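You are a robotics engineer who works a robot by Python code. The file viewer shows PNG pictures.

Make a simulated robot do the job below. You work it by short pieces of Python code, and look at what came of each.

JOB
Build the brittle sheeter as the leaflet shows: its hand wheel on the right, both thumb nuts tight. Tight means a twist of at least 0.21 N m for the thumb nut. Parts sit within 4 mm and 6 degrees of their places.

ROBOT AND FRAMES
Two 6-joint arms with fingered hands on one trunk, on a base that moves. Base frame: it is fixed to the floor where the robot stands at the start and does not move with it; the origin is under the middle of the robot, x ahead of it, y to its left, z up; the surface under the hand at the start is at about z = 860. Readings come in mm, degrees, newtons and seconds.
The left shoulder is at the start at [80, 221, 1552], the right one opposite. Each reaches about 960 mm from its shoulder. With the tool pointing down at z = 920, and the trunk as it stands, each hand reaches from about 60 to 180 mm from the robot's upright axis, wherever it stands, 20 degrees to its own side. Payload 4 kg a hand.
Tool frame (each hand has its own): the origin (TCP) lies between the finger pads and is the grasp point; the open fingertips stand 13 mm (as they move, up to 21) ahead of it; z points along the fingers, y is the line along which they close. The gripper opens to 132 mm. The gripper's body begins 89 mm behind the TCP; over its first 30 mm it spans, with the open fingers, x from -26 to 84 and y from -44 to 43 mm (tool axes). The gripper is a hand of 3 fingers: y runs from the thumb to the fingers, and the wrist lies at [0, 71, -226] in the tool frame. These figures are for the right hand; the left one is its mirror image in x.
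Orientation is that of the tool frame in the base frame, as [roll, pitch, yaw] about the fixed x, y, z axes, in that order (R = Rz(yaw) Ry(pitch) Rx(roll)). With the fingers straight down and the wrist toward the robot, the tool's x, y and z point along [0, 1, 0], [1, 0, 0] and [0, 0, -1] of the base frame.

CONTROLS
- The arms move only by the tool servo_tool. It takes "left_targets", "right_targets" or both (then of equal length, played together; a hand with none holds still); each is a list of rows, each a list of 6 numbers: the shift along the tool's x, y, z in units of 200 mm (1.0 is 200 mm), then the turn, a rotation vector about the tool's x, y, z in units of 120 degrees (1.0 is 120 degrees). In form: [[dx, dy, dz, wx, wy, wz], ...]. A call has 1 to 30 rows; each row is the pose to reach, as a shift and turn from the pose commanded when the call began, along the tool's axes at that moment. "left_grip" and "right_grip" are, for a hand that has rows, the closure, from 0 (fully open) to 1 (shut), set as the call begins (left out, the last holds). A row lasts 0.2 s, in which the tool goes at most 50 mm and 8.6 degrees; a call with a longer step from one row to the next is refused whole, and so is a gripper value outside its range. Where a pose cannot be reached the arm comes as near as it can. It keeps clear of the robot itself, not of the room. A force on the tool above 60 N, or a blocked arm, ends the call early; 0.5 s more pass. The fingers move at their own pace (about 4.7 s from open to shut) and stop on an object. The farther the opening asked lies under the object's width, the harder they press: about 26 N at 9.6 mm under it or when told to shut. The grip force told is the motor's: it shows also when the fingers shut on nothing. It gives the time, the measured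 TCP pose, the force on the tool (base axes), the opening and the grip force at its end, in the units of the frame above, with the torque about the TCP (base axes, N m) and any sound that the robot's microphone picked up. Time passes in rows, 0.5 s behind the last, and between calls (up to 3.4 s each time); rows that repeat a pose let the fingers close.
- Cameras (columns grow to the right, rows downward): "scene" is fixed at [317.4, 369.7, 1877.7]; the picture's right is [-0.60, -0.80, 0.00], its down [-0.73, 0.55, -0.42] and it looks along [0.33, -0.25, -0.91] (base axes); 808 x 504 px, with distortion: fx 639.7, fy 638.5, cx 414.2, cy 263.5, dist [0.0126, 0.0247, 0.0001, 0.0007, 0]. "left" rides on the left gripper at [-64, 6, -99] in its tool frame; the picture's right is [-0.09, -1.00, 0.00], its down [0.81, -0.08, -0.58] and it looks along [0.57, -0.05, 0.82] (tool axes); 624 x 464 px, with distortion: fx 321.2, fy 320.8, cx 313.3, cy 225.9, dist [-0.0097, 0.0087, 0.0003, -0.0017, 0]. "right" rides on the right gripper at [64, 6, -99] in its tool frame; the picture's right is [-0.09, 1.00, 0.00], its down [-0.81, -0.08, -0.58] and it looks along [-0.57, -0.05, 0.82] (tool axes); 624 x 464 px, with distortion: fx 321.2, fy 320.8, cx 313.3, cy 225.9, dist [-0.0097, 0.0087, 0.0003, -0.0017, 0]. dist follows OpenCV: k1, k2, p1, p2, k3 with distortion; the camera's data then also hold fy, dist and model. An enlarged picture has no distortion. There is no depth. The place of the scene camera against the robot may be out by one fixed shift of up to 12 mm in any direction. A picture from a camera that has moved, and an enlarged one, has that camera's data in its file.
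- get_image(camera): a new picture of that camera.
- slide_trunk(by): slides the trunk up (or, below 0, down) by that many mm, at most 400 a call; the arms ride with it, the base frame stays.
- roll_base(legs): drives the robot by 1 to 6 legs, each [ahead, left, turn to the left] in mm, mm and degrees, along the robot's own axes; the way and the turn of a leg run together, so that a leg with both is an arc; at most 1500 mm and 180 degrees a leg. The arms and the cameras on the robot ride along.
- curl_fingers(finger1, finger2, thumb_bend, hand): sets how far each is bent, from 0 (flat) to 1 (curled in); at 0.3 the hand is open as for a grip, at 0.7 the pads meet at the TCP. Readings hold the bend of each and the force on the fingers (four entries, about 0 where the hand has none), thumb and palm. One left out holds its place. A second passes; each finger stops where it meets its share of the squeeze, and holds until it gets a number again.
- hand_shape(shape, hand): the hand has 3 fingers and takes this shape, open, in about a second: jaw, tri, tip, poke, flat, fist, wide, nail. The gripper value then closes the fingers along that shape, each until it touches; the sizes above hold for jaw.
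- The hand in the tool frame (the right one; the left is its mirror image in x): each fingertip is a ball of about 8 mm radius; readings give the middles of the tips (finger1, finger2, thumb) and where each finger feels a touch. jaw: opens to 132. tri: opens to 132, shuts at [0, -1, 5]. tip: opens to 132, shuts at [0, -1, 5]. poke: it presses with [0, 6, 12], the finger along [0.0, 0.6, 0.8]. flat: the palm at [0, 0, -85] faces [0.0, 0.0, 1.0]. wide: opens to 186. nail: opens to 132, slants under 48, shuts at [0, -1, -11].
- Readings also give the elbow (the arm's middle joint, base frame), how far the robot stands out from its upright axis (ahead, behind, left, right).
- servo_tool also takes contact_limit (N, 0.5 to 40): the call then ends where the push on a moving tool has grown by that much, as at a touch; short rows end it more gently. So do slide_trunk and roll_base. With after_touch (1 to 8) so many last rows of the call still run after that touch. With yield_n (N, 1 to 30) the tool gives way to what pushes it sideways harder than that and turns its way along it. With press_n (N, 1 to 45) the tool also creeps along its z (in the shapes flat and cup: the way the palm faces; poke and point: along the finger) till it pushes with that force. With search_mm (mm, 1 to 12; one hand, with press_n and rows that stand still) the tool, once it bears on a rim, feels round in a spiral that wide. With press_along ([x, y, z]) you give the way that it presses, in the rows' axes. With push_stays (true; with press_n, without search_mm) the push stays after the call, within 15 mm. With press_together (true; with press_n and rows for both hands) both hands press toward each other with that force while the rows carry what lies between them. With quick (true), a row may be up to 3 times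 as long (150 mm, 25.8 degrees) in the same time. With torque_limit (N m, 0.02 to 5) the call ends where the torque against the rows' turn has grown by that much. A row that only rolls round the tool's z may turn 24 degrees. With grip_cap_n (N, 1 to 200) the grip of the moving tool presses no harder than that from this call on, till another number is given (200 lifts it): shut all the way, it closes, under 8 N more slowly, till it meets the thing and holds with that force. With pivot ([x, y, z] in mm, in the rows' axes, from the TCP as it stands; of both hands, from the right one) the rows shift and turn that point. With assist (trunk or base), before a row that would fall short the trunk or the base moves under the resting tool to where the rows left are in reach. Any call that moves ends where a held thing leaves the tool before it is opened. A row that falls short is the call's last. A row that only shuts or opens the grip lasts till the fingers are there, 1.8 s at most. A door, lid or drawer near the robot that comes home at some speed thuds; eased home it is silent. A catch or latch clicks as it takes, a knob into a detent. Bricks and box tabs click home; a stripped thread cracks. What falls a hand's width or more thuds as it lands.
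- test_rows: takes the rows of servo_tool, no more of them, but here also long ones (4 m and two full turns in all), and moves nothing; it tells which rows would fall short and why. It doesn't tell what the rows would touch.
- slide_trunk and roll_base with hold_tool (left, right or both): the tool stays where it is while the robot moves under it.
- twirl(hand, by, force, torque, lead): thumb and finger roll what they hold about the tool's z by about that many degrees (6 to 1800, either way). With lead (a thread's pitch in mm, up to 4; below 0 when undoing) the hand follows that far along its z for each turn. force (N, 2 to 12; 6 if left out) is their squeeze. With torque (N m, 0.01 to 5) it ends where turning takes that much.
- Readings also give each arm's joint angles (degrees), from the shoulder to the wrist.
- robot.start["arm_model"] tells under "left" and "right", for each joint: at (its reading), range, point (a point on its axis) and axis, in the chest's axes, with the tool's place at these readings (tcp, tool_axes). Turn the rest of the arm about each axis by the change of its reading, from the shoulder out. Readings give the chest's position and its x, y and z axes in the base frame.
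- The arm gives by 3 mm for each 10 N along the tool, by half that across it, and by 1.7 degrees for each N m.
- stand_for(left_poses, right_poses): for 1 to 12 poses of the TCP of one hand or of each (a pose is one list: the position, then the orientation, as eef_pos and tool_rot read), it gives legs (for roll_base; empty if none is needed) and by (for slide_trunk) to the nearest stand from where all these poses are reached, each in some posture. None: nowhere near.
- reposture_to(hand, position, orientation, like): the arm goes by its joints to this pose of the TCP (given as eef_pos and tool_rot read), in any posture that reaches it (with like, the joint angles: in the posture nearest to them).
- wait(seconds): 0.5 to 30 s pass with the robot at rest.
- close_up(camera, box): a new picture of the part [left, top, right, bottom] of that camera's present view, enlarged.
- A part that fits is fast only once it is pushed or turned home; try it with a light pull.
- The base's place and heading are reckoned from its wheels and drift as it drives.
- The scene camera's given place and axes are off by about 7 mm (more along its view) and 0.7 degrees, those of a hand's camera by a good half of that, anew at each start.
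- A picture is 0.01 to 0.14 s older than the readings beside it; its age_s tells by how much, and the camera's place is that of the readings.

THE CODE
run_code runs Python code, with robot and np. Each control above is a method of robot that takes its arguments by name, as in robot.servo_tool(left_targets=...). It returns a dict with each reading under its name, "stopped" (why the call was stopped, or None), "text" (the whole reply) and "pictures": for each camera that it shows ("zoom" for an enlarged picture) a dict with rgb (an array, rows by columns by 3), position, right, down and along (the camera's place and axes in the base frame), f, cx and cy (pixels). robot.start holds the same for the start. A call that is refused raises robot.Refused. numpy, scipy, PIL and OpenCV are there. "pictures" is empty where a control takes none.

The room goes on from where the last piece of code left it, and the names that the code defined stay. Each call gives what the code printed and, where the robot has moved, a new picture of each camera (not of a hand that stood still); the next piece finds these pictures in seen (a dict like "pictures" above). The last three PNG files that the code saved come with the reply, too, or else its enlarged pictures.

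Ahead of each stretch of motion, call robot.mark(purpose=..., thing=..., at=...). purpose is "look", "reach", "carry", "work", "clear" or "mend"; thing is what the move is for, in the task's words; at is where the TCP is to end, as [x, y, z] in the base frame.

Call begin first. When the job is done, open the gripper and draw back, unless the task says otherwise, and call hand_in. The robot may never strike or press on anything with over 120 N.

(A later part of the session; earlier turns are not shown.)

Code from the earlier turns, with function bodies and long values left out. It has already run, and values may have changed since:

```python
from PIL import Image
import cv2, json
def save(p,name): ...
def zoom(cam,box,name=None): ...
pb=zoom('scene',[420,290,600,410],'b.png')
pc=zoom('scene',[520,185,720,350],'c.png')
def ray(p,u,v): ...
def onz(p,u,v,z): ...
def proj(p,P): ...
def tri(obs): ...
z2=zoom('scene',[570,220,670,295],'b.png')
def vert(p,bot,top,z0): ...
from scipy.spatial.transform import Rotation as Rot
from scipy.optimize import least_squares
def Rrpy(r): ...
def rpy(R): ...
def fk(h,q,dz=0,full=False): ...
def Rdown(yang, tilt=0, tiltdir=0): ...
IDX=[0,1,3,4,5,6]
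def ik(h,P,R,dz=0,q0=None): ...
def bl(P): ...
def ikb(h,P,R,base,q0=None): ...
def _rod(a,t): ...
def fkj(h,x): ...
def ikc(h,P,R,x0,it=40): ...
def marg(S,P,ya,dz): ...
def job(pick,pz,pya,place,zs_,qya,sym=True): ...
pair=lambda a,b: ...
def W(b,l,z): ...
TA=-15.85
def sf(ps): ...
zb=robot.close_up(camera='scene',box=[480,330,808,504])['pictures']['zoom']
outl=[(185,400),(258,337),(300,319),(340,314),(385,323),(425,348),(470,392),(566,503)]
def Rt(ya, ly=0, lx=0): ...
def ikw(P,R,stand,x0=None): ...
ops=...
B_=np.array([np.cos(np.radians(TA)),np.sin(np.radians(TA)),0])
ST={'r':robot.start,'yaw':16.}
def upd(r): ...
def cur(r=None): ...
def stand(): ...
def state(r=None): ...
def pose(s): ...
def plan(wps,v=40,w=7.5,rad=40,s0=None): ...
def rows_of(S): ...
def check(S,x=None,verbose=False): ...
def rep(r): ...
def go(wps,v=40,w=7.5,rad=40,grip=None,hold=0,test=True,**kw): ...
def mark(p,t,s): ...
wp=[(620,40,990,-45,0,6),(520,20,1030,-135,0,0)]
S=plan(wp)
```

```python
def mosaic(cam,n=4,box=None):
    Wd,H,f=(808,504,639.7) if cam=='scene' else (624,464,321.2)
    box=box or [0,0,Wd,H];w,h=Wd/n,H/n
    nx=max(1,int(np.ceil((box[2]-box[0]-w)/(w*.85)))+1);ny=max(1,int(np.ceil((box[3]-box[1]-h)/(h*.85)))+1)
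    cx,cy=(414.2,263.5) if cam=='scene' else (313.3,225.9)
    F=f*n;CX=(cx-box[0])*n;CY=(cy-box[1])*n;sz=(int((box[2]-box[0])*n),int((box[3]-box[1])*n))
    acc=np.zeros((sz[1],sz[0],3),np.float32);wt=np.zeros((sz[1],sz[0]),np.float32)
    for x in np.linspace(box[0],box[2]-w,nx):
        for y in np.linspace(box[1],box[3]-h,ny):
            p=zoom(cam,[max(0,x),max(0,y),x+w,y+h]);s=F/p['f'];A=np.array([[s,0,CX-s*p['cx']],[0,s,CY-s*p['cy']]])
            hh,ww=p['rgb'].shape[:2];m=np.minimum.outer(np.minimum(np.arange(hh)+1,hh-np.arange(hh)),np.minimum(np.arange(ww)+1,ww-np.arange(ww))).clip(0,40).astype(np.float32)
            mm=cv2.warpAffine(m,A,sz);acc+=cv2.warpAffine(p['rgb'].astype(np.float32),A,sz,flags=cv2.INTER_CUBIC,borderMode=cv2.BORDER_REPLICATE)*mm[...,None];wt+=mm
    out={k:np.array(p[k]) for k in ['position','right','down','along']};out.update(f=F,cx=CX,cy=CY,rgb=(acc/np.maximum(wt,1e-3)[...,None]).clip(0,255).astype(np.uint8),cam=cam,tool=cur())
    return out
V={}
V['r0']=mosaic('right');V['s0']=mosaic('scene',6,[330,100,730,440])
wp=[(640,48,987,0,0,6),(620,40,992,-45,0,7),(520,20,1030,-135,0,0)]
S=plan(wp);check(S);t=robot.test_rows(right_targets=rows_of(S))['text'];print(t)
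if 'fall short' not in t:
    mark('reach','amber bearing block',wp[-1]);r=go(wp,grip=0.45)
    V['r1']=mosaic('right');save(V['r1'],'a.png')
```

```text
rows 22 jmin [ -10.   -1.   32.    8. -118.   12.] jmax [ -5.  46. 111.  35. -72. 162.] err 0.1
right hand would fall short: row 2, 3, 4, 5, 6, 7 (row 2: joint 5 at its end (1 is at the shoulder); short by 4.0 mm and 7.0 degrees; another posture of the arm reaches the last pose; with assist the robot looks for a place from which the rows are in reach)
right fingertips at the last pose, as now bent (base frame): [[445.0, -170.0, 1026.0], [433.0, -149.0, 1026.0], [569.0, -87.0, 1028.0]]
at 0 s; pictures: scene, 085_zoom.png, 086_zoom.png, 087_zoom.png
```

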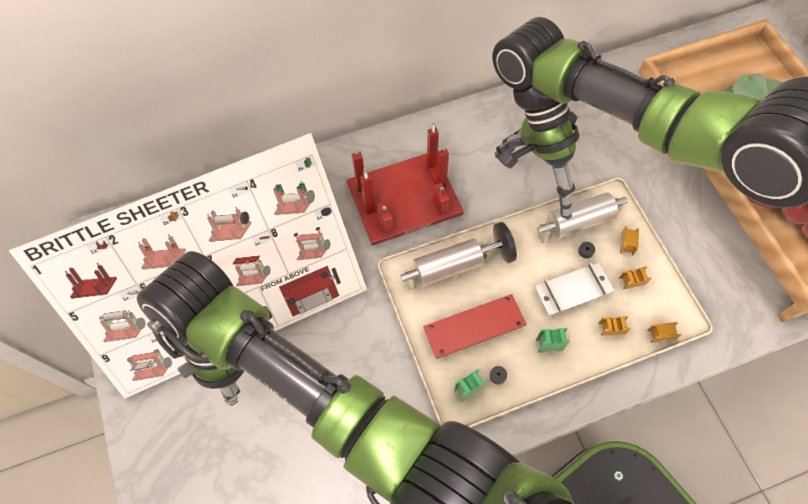

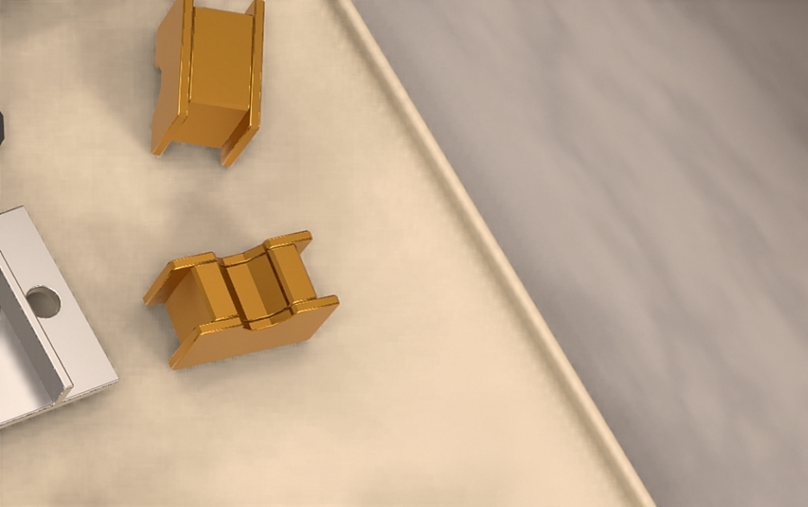

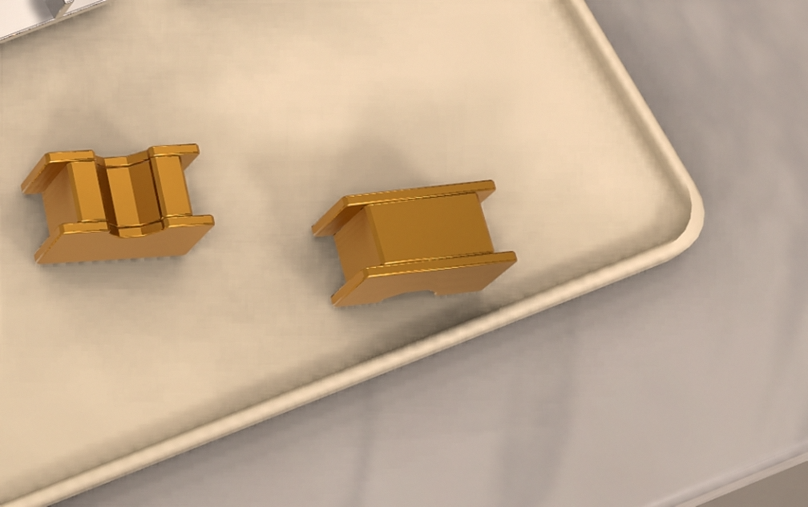

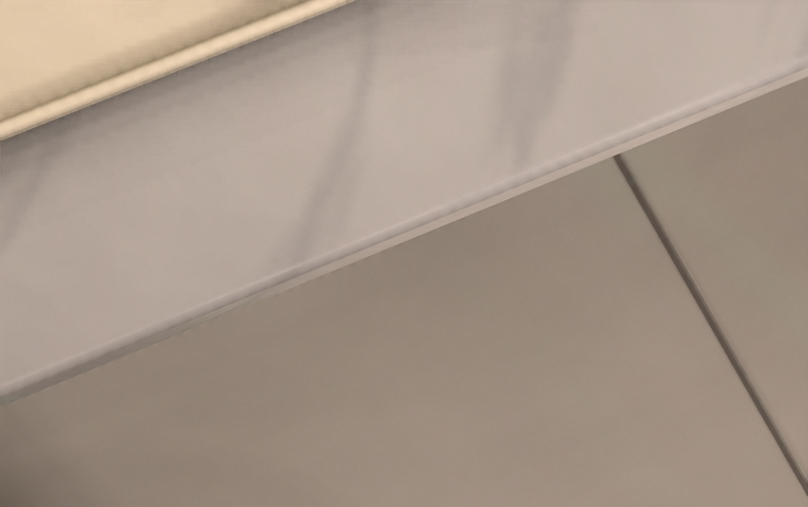

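```python
def fkw(x,st=None):
    b,l,th,dz=st or stand();Rb=Rot.from_euler('z',th+TA,degrees=True).as_matrix();p,r,_,_=fkj('right',x)
    return Rb@(p+[5,0,1549+dz])+W(b,l,0),Rb@r
def s_of(P,R,ref):
    a=Rot.from_matrix(Rdown(TA).T@R).as_euler('ZYX',degrees=True)
    return np.r_[bl(P),ref+(-a[0]-ref+180)%360-180,a[1],-a[2]]
def viaj(s0,s1,n=6):
    s0=np.array(list(s0)+[0]*(6-len(s0)),float);s1=np.array(list(s1)+[0]*(6-len(s1)),float)
    x0,_=ikw(*pose(s0),stand());x1,_=ikw(*pose(s1),stand());out=[];ref=s0[3]
    for t in np.linspace(0,1,n+1)[1:-1]:
        s=s_of(*fkw(x0+(x1-x0)*t),ref);ref=s[3];out.append(s)
    return out+[s1]
def ok(wp,**k):
    S=plan(wp,**k);X,e=check(S)
    if len(S)>30: S=S[np.linspace(0,len(S)-1,30).round().astype(int)]
    t=robot.test_rows(right_targets=rows_of(S))['text']
    if 'fall short' in t: print(t)
    return 'fall short' not in t
wp=viaj(state(),(520,20,1030,-135,0,0));print(np.array(wp))
if ok(wp) and np.array(wp)[:,2].min()>975:
    mark('reach','amber bearing block',wp[-1]);r=go(wp,grip=0.45)
    V['r1']=mosaic('right');save(V['r1'],'a.png')
```

```text
[[ 671.37   28.66  968.17   -7.2    -8.74   13.69]
 [ 672.08    6.2   966.22  -33.41   -7.6    25.86]
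 [ 649.07  -10.6   971.42  -59.49    0.01   30.65]
 [ 609.98  -15.27  980.49  -85.58    7.63   25.91]
 [ 564.47   -4.43  997.08 -111.85    8.79   13.77]
 [ 520.     20.   1030.   -135.      0.      0.  ]]
rows 24 jmin [ -10.   -1.   29.    7. -115.   12.] jmax [ -8.  47. 111.  13. -72. 162.] err 0.0
at 0 s; pictures: scene
```

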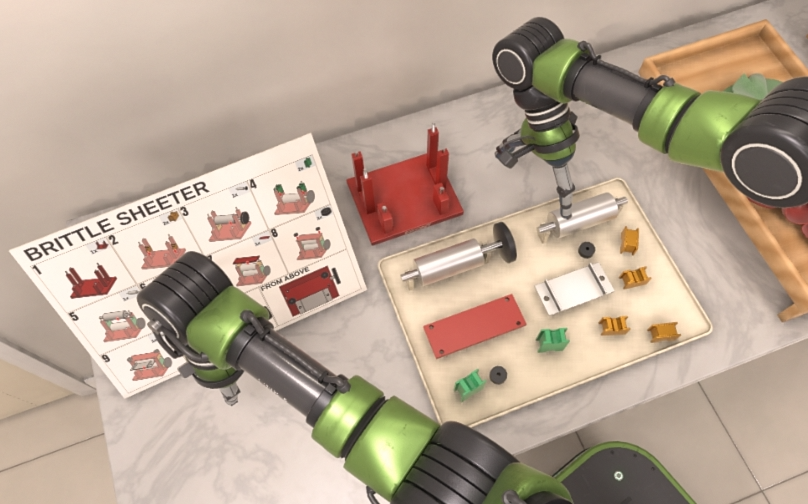

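```python
wp=[(652,44,986,-8,-2,10),(640,34,992,-45,0,13),(520,20,1030,-135,0,0)]
if ok(wp):
    mark('reach','amber bearing block',wp[-1]);r=go(wp,grip=0.45)
    print(r['right_fingertips'],r['right_bend'])
    V['r1']=mosaic('right');save(V['r1'],'a.png')
```

```text
rows 23 jmin [ -10.   -1.   31.    8. -117.   12.] jmax [ -6.  47. 111.  31. -72. 162.] err 0.0
right hand would fall short: row 2, 3, 4 (row 2: joint 5 at its end (1 is at the shoulder); short by 2.0 mm and 6.0 degrees; another posture of the arm reaches the last pose; with assist the robot looks for a place from which the rows are in reach)
right fingertips at the last pose, as now bent (base frame): [[445.0, -170.0, 1026.0], [433.0, -149.0, 1026.0], [569.0, -87.0, 1028.0]]
at 0 s; pictures: scene
```

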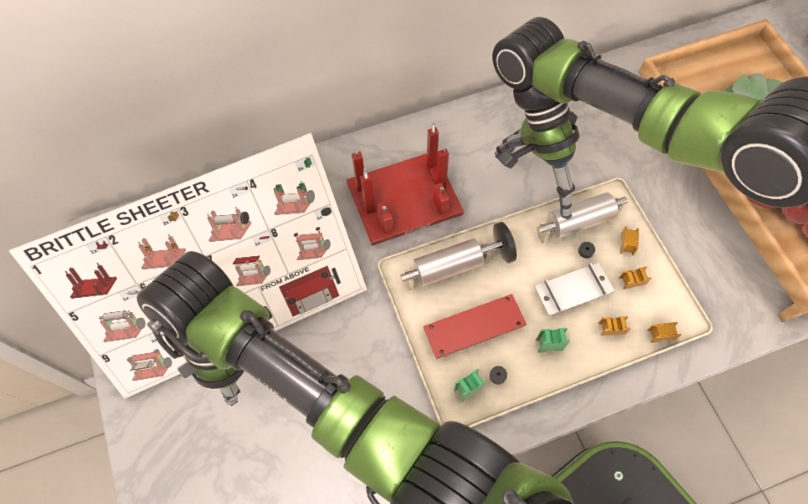

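```python
for wp in ([(672,29,976,-8,-7,12),(660,14,984,-45,-2,14),(520,20,1030,-135,0,0)],[(671,29,970,-8,-8,13),(655,14,980,-45,-2,14),(520,20,1030,-135,0,0)]):
  if ok(wp):
    mark('reach','amber bearing block',wp[-1]);r=go(wp,grip=0.45)
    print(r['right_fingertips'],r['right_bend'])
    V['r1']=mosaic('right');save(V['r1'],'a.png');break
```

```text
rows 23 jmin [ -10.   -1.   29.    7. -115.   12.] jmax [ -4.  48. 111.  31. -72. 162.] err 0.0
t 5.8 stop: None | s [ 520.06   18.34 1033.7  -135.05    0.      0.  ] F [-0.5  0.1  0.1] M [0.01, 0.0, 0.01] open 71.6 grip 0.1 ff [0.1, 0.0, 0.0, 0.0, 0.0, 0.0] q [-9.7, -1.1, 0.0, 111.4, 13.0, -72.2, 160.8] chest 1552.5
    {"right joints allow a turn about the tool's z of": [10.0, -80.0]}
[[11.8, 44.3, 5.3], [-12.0, 43.8, 5.5], [-0.1, -45.1, 3.5]] [0.48, 0.48, 0.48]
at 6 s; pictures: scene, right
```

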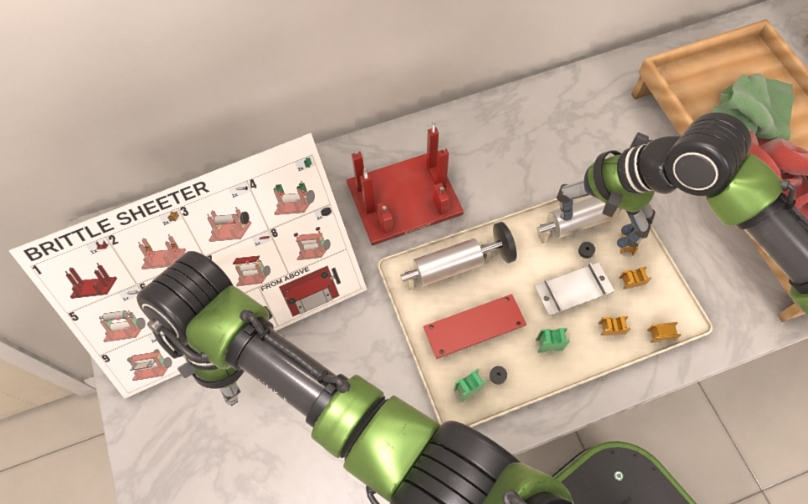

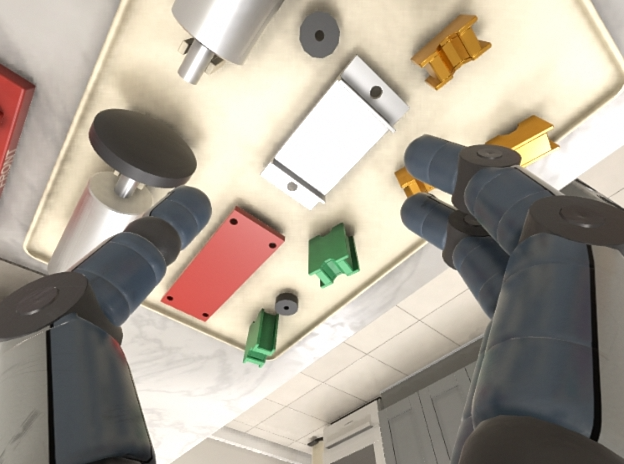

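```python
print(V.keys())
V['s1']=mosaic('scene',6,[520,150,680,270])
mark('reach','amber bearing block',state())
r=upd(robot.roll_base(legs=[[144,200,21]],hold_tool='right'));rep(r);print(r['text']);print(stand())
```

```text
dict_keys(['r0', 's0', 'r1'])
t 11.5 stop: None | s [ 516.81   17.   1031.8  -134.75   -0.1     0.1 ] F [ 0.5 -0.1  0.8] M [0.01, 0.01, 0.0] open 71.7 grip 0.0 ff [0.0, 0.0, 0.1, 0.0, 0.0, 0.1] q [69.5, -15.2, 0.0, 124.7, 39.4, -97.3, 111.8] chest 1551.0
clock: 11.5
left_eef_pos: [585.8, 883.4, 1021.8]
left_tool_rot: [152.9, -9.4, 113.5]
left_ft_force: [0.2, -0.5, -0.2]
left_moment: [0.02, -0.02, 0.0]
left_opening: 131.9
left_grip_force: 0.1
left_shape: jaw
left_bend: [0.3, 0.3, 0.3]
left_finger forces: [0.0, 0.0, 0.0, 0.1, 0.0, 0.0]
left_fingertips: [[-11.7, 73.8, 5.2], [12.5, 73.6, 4.5], [0.3, -75.3, 4.2]]
left_joint angles: [17.8, 36.4, 0.0, 56.6, -12.6, -102.8, -16.2]
left_elbow: [291.0, 616.3, 1270.3]
right_eef_pos: [501.8, -124.8, 1031.8]
right_tool_rot: [179.9, 0.1, -60.6]
right_ft_force: [0.5, -0.2, 0.8]
right_moment: [0.01, 0.01, 0.0]
right_opening: 71.7
right_grip_force: 0.0
right_shape: jaw
right_bend: [0.48, 0.48, 0.48]
right_finger forces: [0.0, 0.0, 0.1, 0.0, 0.0, 0.1]
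right_fingertips: [[11.8, 44.3, 5.3], [-12.0, 43.8, 5.5], [-0.1, -45.1, 3.5]]
right_joint angles: [69.5, -15.2, 0.0, 124.7, 39.4, -97.3, 111.8]
right_elbow: [214.3, 91.4, 1182.4]
trunk travel left (down, up): [-804.0, 36.0]
robot x, y, heading: [99.9, 219.0, 21.4]
stands out: [769.0, 290.0, 465.0, 557.0]
chest position: [106.0, 221.6, 1551.0]
chest axes: [[0.9325, 0.3611, -0.0019], [-0.3611, 0.9325, 0.0], [0.0018, 0.0007, 1.0]]
(np.float64(36.28855950866501), np.float64(237.95829560825587), 37.25, -1.2999999999999545)
at 12 s; pictures: scene, left, 123_zoom.png, 124_zoom.png, 125_zoom.png
```

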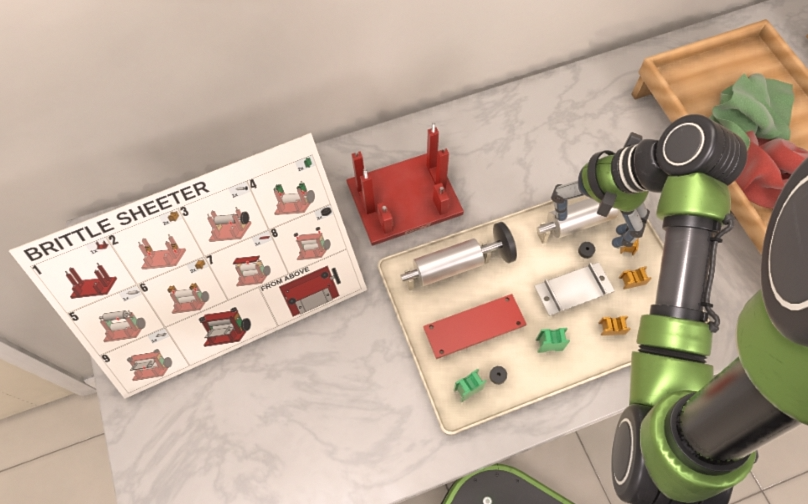

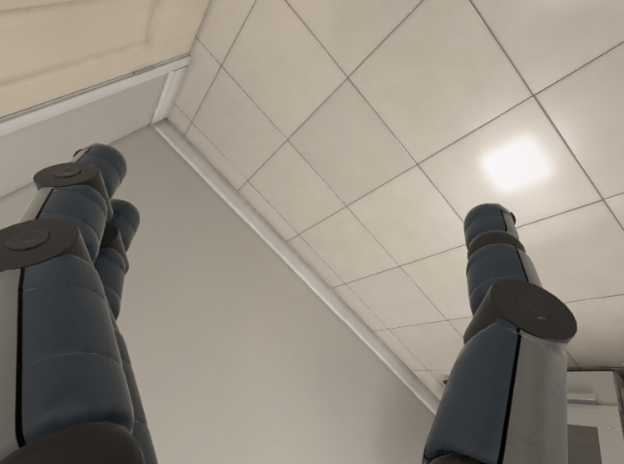

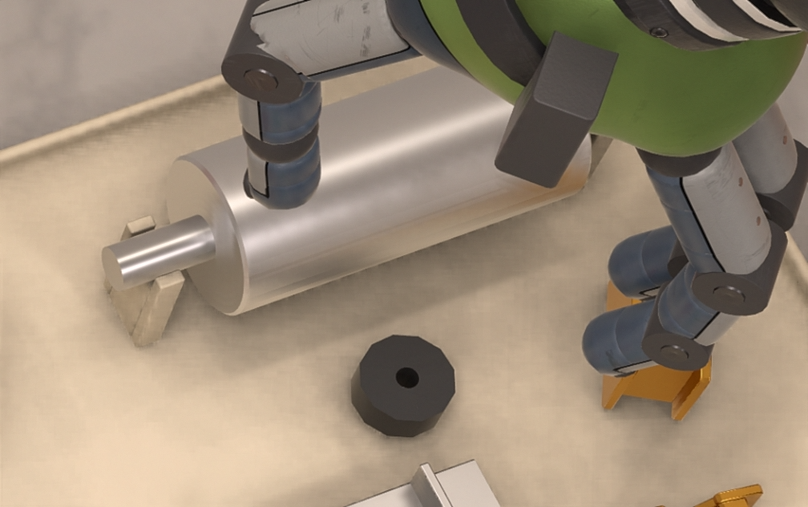

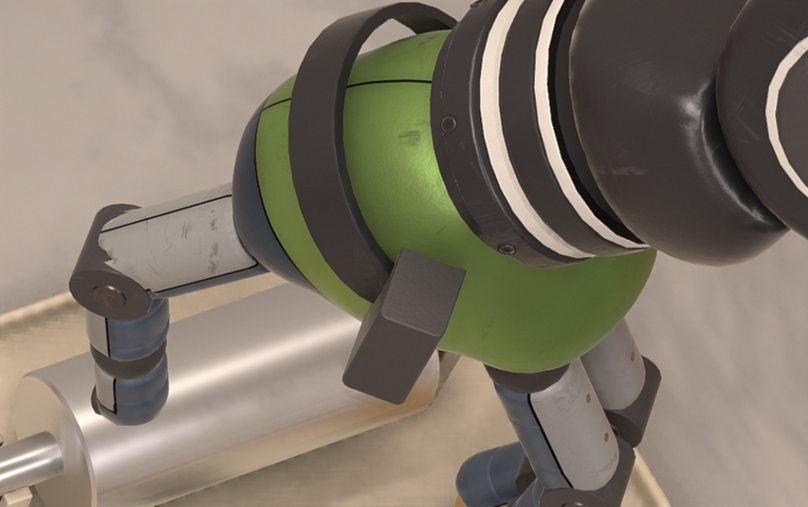

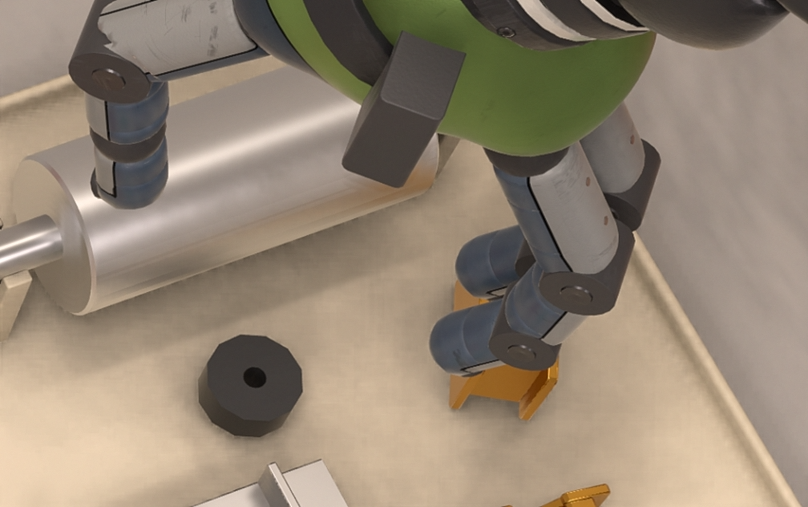

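```python
V['r2']=mosaic('right')
zoom('scene',[135,255,225,325],'a.png');zoom('scene',[180,295,270,360],'b.png');zoom('scene',[260,255,360,325],'c.png')
```

```text
at 12 s; pictures: a.png, b.png, c.png
```

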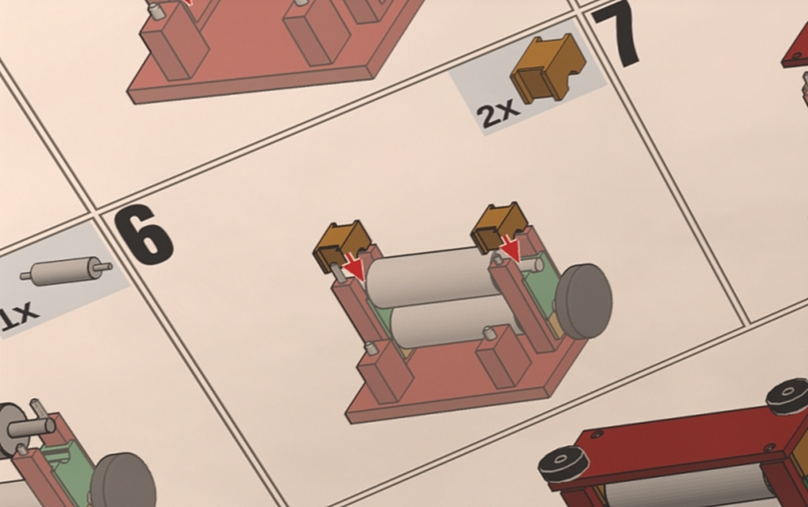

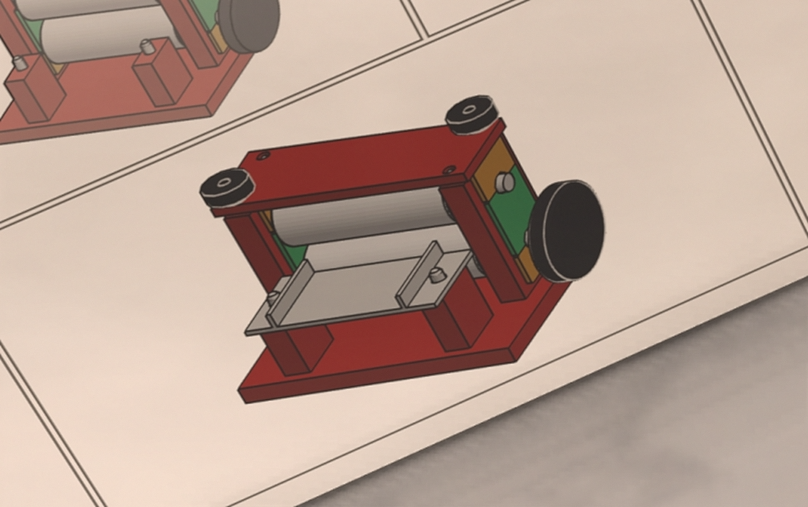

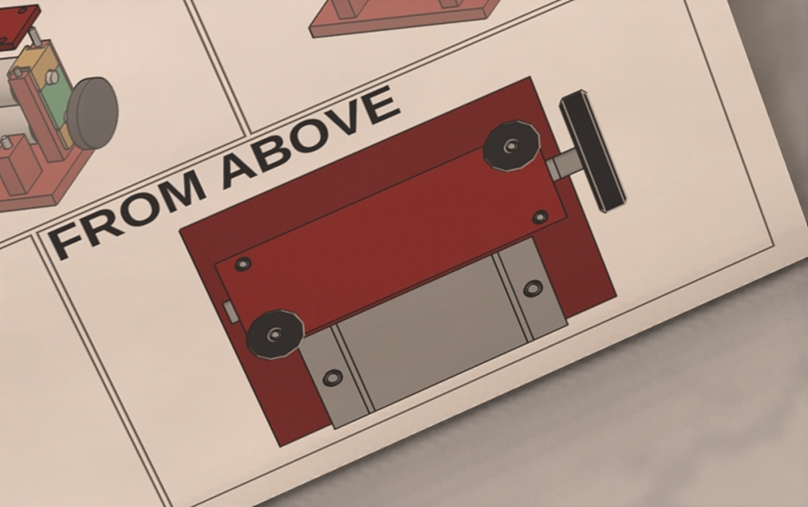

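```python
wp=[(409,12,975,-198,0,0)]
if ok(wp):
    mark('reach','amber bearing block',wp[-1]);r=go(wp,grip=0.62)
    print(r['right_fingertips'])
    V['r3']=mosaic('right')
def small(p,name,k=.5): Image.fromarray(cv2.resize(p['rgb'],None,fx=k,fy=k,interpolation=cv2.INTER_AREA)).save(name)
small(V['r2'],'a.png');small(V['r3'],'b.png')
```

```text
rows 11 jmin [ 69. -40. 126.  14. -95. 114.] jmax [ 73. -16. 131.  38. -53. 158.] err 0.0
t 14.2 stop: None | s [ 409.97   15.46  974.5  -198.15   -0.3     0.  ] F [-0.4 -0.2  0.3] M [0.02, -0.02, 0.01] open 48.5 grip 0.0 ff [0.0, 0.0, 0.0, 0.0, 0.0, 0.0] q [73.9, -39.5, 0.0, 129.5, 15.5, -52.6, 156.1] chest 1552.5
    {"right joints allow a turn about the tool's z of": [0.0, -90.0]}
[[12.3, 32.4, 4.5], [-11.7, 31.7, 5.5], [-0.2, -33.6, 3.5]]
at 14 s; pictures: scene, right, a.png, b.png
```

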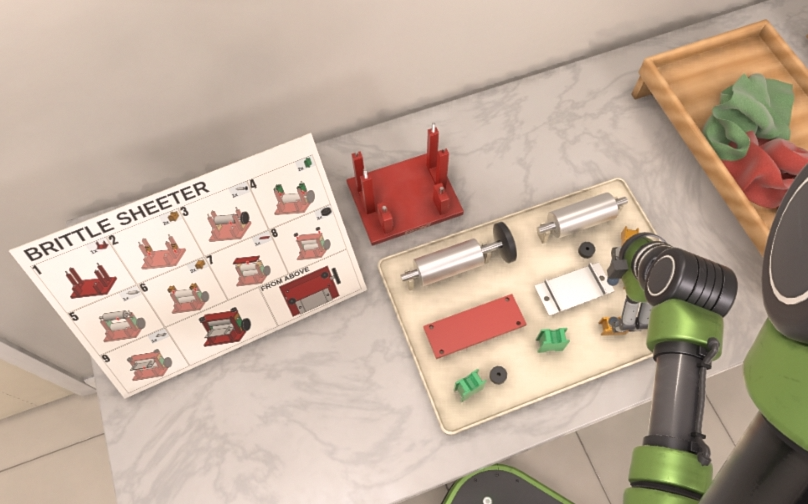

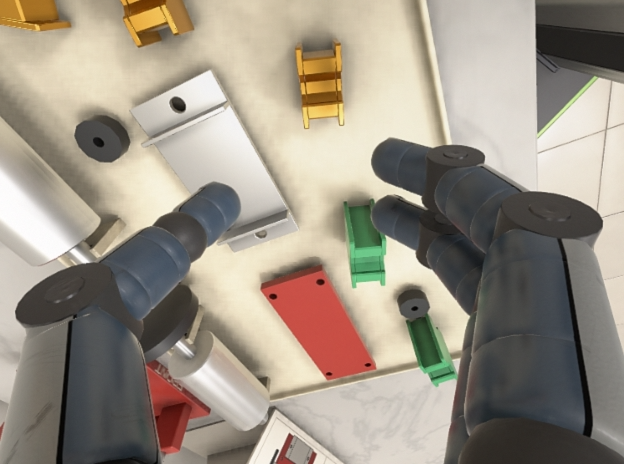

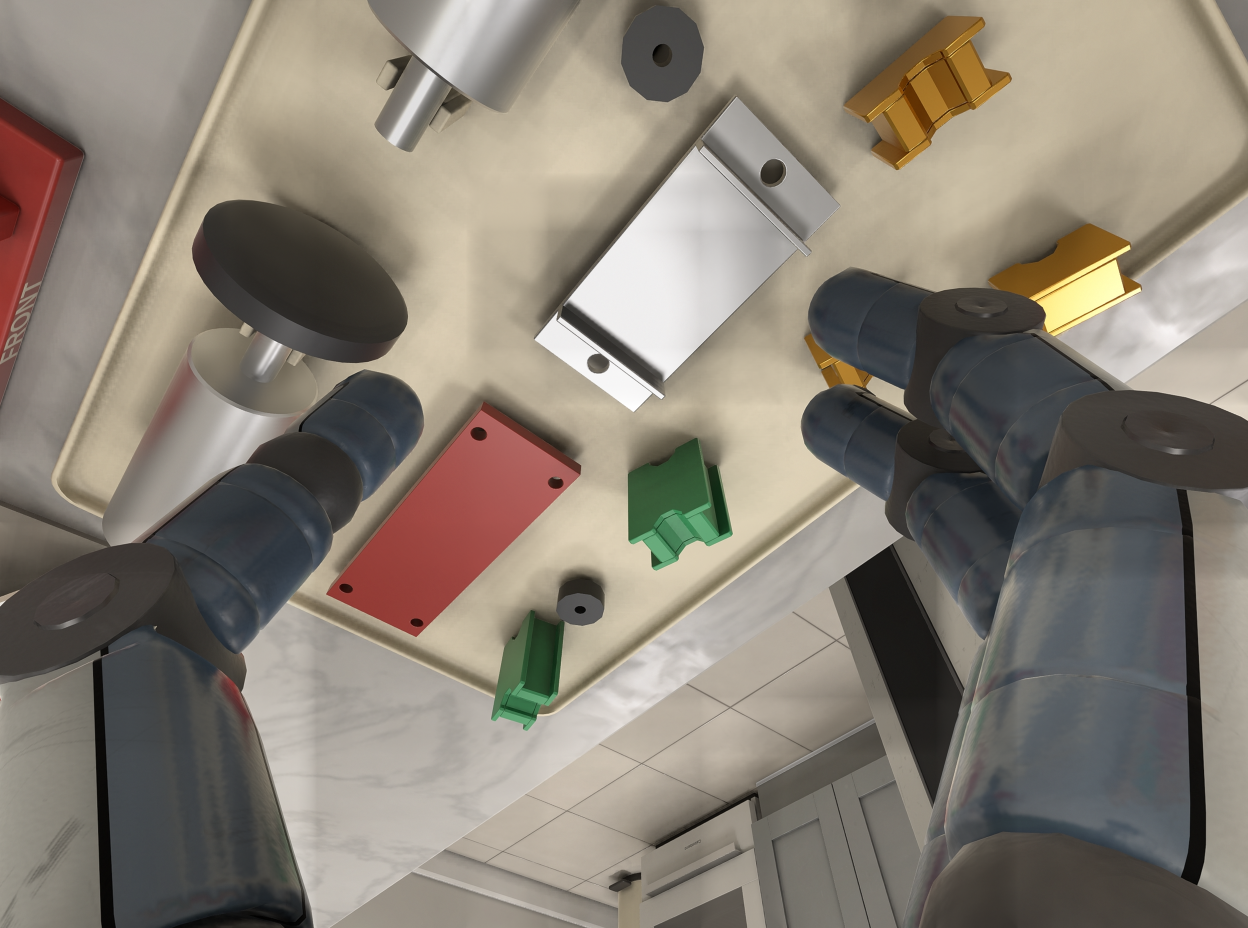

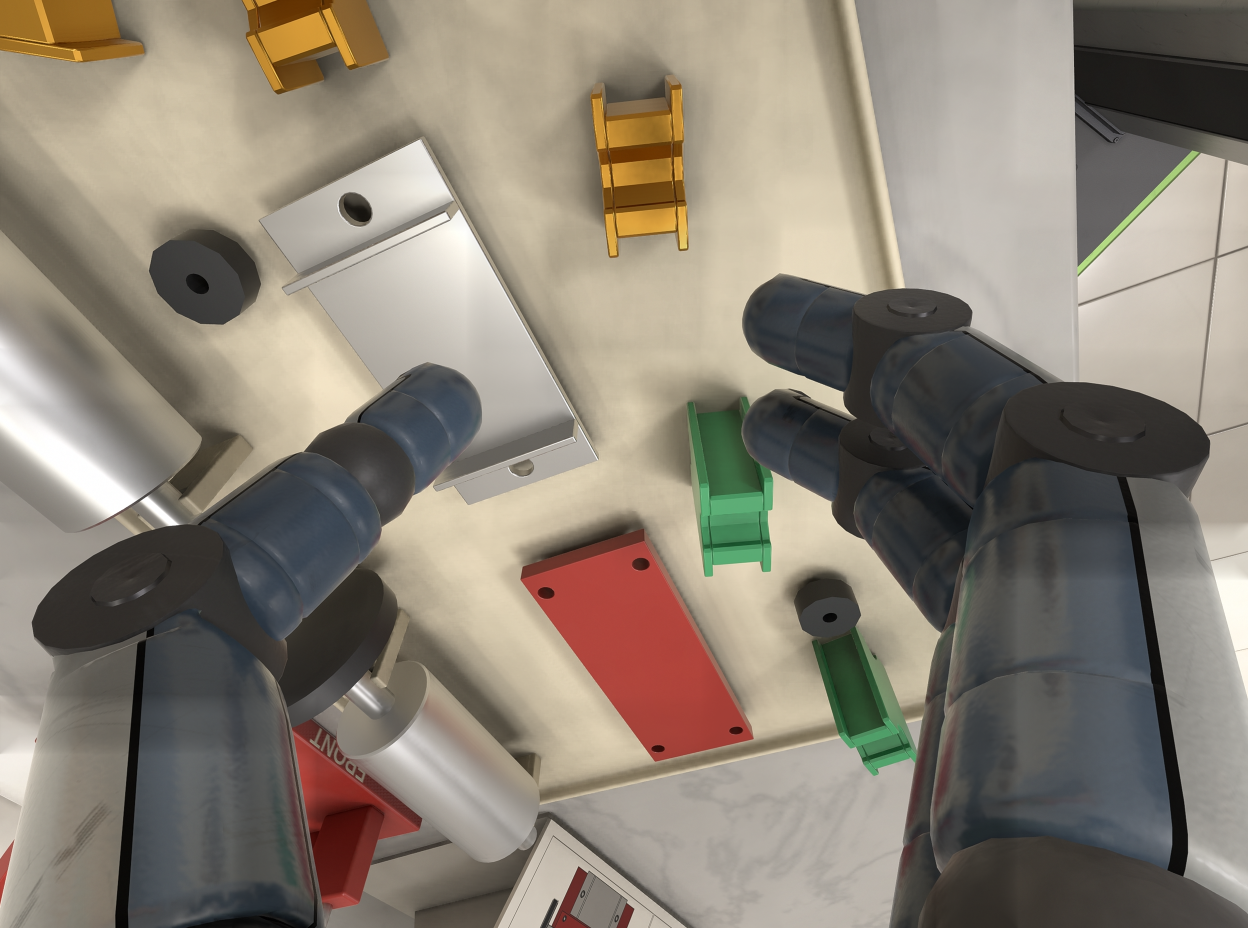

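```python
def conv(p,q,u,v): return ((u-p['cx'])/p['f']*q['f']+q['cx'],(v-p['cy'])/p['f']*q['f']+q['cy'])
OB={}
for n,uv in dict(N1=(662,55),fhR=(773,173),fhL=(598,364),fBR=(737,96),fFR=(840,205),fFL=(634,412),fBL=(535,339),lBR=(479,434),lFR=(556,483),lBL=(346,588),lFL=(417,622),N2=(580,609)).items(): OB['r2',n]=np.array(uv)*2+.5
for n,uv in dict(N1=(197,284),fhR=(355,209),fhL=(522,467),fBR=(259,221),fFR=(421,138),fFL=(598,460),fBL=(469,504),lBR=(546,593),lFR=(641,564),lBL=(658,749),lFL=(736,730),N2=(830,617)).items(): OB['r3',n]=np.array(uv)*2+.5
for n,(p,u,v) in dict(lBL=(pb,73,156),lFL=(pb,116,261),lFR=(pb,440,140),lBR=(pb,393,39),N2=(pb,356,356),fhL=(pb,558,36),fBL=(pc,144,310),fFL=(pc,189,400),fFR=(z2,367,479),fBR=(z2,262,285),N1=(z2,186,192),fhR=(z2,283,392)).items(): OB['s0',n]=np.array(conv(p,V['s0'],u,v))
CAL={'right':np.zeros(6),'scene':np.zeros(6)}
def cam(p,c=None):
    c=CAL[p['cam']] if c is None else c
    A=np.stack([p['right'],p['down'],p['along']],1);A2=A@Rot.from_rotvec(np.radians(c[3:])).as_matrix()
    q=dict(p);q.update(position=p['position']+A@c[:3],right=A2[:,0],down=A2[:,1],along=A2[:,2]);return q
def ba():
    names=sorted({n for _,n in OB});X0=np.array([tri([(cam(V[v]),*uv) for (v,m),uv in OB.items() if m==n])[0] for n in names])
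    def f(x):
        C={v:cam(V[v],x[:6] if V[v]['cam']=='right' else x[6:12]) for v in {v for v,_ in OB}};X=x[12:].reshape(-1,3)
        return np.r_[np.concatenate([(proj(C[v],X[names.index(n)])[0]-uv)/1.5 for (v,n),uv in OB.items()]),x[:3]/3,x[3:6]/.4,x[6:9]/12,x[9:12]/.8]
    s=least_squares(f,np.r_[CAL['right'],CAL['scene'],X0.ravel()],loss='soft_l1')
    CAL['right']=s.x[:6];CAL['scene']=s.x[6:12];sd=np.sqrt(np.diag(np.linalg.inv(s.jac.T@s.jac)))
    print(CAL,'sd',sd[:15]);print('rms',np.sqrt(np.mean(s.fun[:-12]**2))*1.5,{k:(s.fun[2*i:2*i+2]*1.5).round(1).tolist() for i,k in enumerate(OB) if np.abs(s.fun[2*i:2*i+2]).max()>1.3})
    return dict(zip(names,s.x[12:].reshape(-1,3)))
PT=ba()
for n,X in PT.items(): print(n,bl(X))
```

```text
{'right': array([2.82, 1.52, 1.49, 0.04, 0.3 , 0.07]), 'scene': array([16.21,  4.13, -8.82, -0.18,  0.07,  0.28])} sd [1.4  2.35 2.92 0.26 0.27 0.32 8.7  8.65 7.75 0.46 0.45 0.39 1.11 1.08
 3.85]
rms 0.5153169643561368 {}
N1 [534.64 -27.58 876.29]
N2 [386.4  209.76 876.69]
fBL [505.84  87.68 872.15]
fBR [505.52 -35.21 872.08]
fFL [448.27  88.23 872.6 ]
fFR [447.5  -34.95 870.89]
fhL [477.01  79.37 872.6 ]
fhR [476.62 -26.24 871.81]
lBL [499.66 280.15 877.2 ]
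lBR [498.67 142.66 877.03]
lFL [454.17 280.54 876.79]
lFR [453.12 143.15 876.83]
at 14 s; pictures: none, as the robot has not moved
```

```python
def crop(p,c,half,out=240,draw=None):
    k=out/(2*half);A=np.array([[k,0,-k*(c[0]-half)],[0,k,-k*(c[1]-half)]])
    return cv2.warpAffine(p['rgb'],A,(out,out),flags=cv2.INTER_CUBIC),A
def gray(p):
    if 'g' not in p: p['g']=cv2.cvtColor(p['rgb'],cv2.COLOR_RGB2GRAY)
    return p['g']
# r1 by template matching from r2
for n in PT:
    u,v=OB['r2',n];ui,vi=int(round(u)),int(round(v));T_=gray(V['r2'])[vi-22:vi+23,ui-22:ui+23]
    y0=max(0,vi-90);I=gray(V['r1'])[y0:vi+91,ui-90:ui+91];m=cv2.matchTemplate(I,T_,cv2.TM_CCOEFF_NORMED);_,mx,_,lc=cv2.minMaxLoc(m)
    OB['r1',n]=np.array([ui-90+lc[0]+22+u-ui,y0+lc[1]+22+v-vi]);print(n,round(mx,2),OB['r1',n]-OB['r2',n])
tiles=[];cs={}
for n in ['N1','fBR','fFR','fhR']:
    c=proj(cam(V['r0']),PT[n])[0].round();cs[n]=c;tiles.append(crop(V['r0'],c,60,300)[0])
Image.fromarray(np.hstack(tiles)).save('a.png');print(cs)
def tipsoverlay(p,tips,name,rad=8.5):
    im=p['rgb'].copy();P,R=p['tool'];q=cam(p)
    for t in tips:
        C=P+R@np.array(t);d=C-q['position'];D=np.linalg.norm(d);d/=D;e1=np.cross(d,[0,0,1.]);e1/=np.linalg.norm(e1);e2=np.cross(d,e1)
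        pts=proj(q,[C+rad*(np.cos(a)*e1+np.sin(a)*e2) for a in np.linspace(0,6.283,50)]);cv2.polylines(im,[pts.round().astype(np.int32)],True,(255,255,0),1)
    Image.fromarray(im[500:1050,650:1800]).save(name)
tipsoverlay(V['r3'],ST['r']['right_fingertips'],'b.png')
```

```text
N1 0.96 [-46.  29.]
N2 0.99 [-15.  12.]
fBL 0.99 [-28.  20.]
fBR 0.93 [-44.  24.]
fFL 0.99 [-26.  16.]
fFR 0.9 [-40.  18.]
fhL 0.95 [-28.  19.]
fhR 0.97 [-41.  21.]
lBL 0.99 [-12.  17.]
lBR 0.99 [-22.  19.]
lFL 0.99 [-12.  15.]
lFR 0.99 [-21.  16.]
{'N1': array([570., 780.]), 'fBR': array([424., 779.]), 'fFR': array([ 96., 725.]), 'fhR': array([249., 711.])}
at 14 s; pictures: a.png, b.png
```

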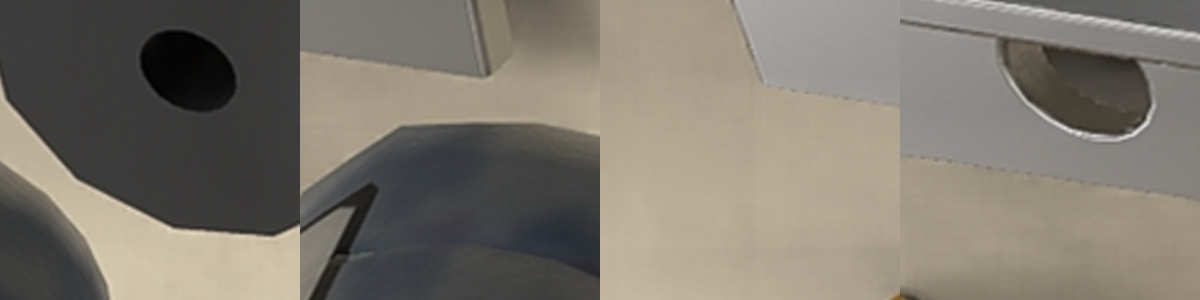

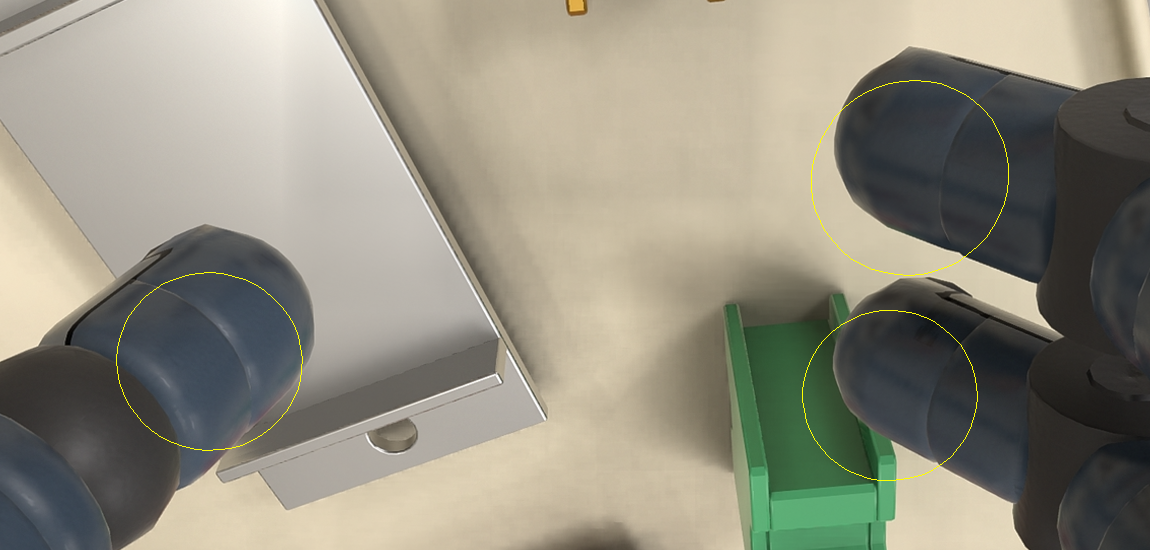

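```python
for i,(n,uv) in enumerate(dict(N1=(188,71),fBR=(486,77),fFR=(764,84),fhR=(1078,81)).items()):
    if n!='fhR': OB['r0',n]=cs[n]+(np.array(uv)-[300*i+150,150])/2.5
TIPOB=[('r3',[-0.2,-33.6,3.8],(876,818)),('r3',[12.1,32.2,4.9],(1580,643)),('r3',[-11.9,31.9,5.1],(1567,862))]
ODO=np.zeros(3)
def pre(q,o):
    Rz=Rot.from_euler('z',o[2],degrees=True).as_matrix();c=np.array([500,-100,0]);q=dict(q)
    q.update(position=Rz@(q['position']-c)+c+[o[0],o[1],0],right=Rz@q['right'],down=Rz@q['down'],along=Rz@q['along']);return q
def ba(tipsd=8):
    global ODO
    names=sorted({n for _,n in OB});vs=sorted({v for v,_ in OB});hv=[v for v in vs if V[v]['cam']=='right']
    X0=np.array([tri([(cam(V[v]),*uv) for (v,m),uv in OB.items() if m==n and v not in('r0','r1')])[0] for n in names]);nv=6*len(hv)
    def f(x):
        E=x[15:15+nv].reshape(-1,6)
        C={v:cam(V[v],x[:6]+E[hv.index(v)] if v in hv else x[6:12]) for v in vs};X=x[15+nv:].reshape(-1,3)
        for v in('r0','r1'):C[v]=pre(C[v],x[12:15])
        t=np.concatenate([(proj(cam(V[v],x[:6]),V[v]['tool'][0]+V[v]['tool'][1]@np.array(p))[0]-uv)/tipsd for v,p,uv in TIPOB])
        return np.r_[np.concatenate([(proj(C[v],X[names.index(n)])[0]-uv)/1.0 for (v,n),uv in OB.items()]),t,x[:3]/3,x[3:6]/.4,x[6:9]/12,x[9:12]/.8,x[12:15]/[10,10,1],(E/[.15,.15,.15,.05,.05,.05]).ravel()]
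    s=least_squares(f,np.r_[CAL['right'],CAL['scene'],ODO,np.zeros(nv),X0.ravel()],loss='soft_l1');n=2*len(OB)
    CAL['right']=s.x[:6];CAL['scene']=s.x[6:12];ODO=s.x[12:15];sd=np.sqrt(np.diag(np.linalg.inv(s.jac.T@s.jac)))
    print(CAL,ODO,'sd',sd[:15]);print('rms',np.sqrt(np.mean(s.fun[:n]**2)),{k:(s.fun[2*i:2*i+2]).round(1).tolist() for i,k in enumerate(OB) if np.abs(s.fun[2*i:2*i+2]).max()>2},'tips',s.fun[n:n+2*len(TIPOB)]*tipsd)
    print(dict(zip(hv,s.x[15:15+nv].reshape(-1,6).round(2).tolist())))
    return dict(zip(names,s.x[15+nv:].reshape(-1,3)))
ba(1000)
PT=ba()
for n,X in PT.items(): print(n,bl(X))
```

```text
{'right': array([2.13, 1.7 , 1.7 , 0.08, 0.44, 0.05]), 'scene': array([17.26,  3.86, -9.1 , -0.21,  0.01,  0.19])} [-4.62 -5.69 -0.59] sd [0.59 2.23 2.99 0.2  0.14 0.14 6.78 7.35 5.24 0.39 0.35 0.21 0.4  0.34
 0.08]
rms 0.4987879568879754 {('r3', 'fBR'): [-0.1, -2.8]} tips [-11.13  40.24 -20.03  34.63 -21.91  35.95]
{'r0': [-0.01, -0.01, 0.01, 0.0, 0.0, 0.01], 'r1': [-0.0, 0.02, -0.04, -0.02, -0.01, -0.0], 'r2': [0.02, 0.0, -0.01, -0.0, -0.0, 0.04], 'r3': [-0.01, 0.0, 0.05, 0.02, 0.01, -0.04]}
{'right': array([ 1.6 ,  5.74, -1.04,  0.39,  0.43,  0.09]), 'scene': array([13.08,  3.22, -9.01, -0.16,  0.25,  0.1 ])} [-4.7  -5.69 -0.6 ] sd [0.57 0.74 1.45 0.21 0.13 0.14 6.8  7.14 4.6  0.38 0.35 0.22 0.4  0.34
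 0.09]
rms 0.5084940447635485 {('r3', 'fBR'): [-0.1, -2.8]} tips [  2.64   7.45 -22.16   2.73 -23.1    3.29]
{'r0': [-0.01, -0.04, -0.0, 0.02, -0.0, 0.01], 'r1': [0.01, -0.01, -0.05, -0.01, 0.0, -0.0], 'r2': [0.06, -0.03, -0.01, 0.01, 0.01, 0.05], 'r3': [-0.0, 0.05, 0.04, -0.01, 0.01, -0.09]}
N1 [534.8  -26.96 881.59]
N2 [387.03 209.24 880.37]
fBL [506.16  87.75 876.59]
fBR [505.89 -34.79 877.11]
fFL [448.84  88.19 877.13]
fFR [448.18 -34.47 876.72]
fhL [477.45  79.45 877.17]
fhR [477.09 -25.7  877.38]
lBL [499.78 279.59 880.39]
lBR [498.89 142.51 881.18]
lFL [454.44 279.91 880.06]
lFR [453.53 142.89 881.07]
at 14 s; pictures: none, as the robot has not moved
```

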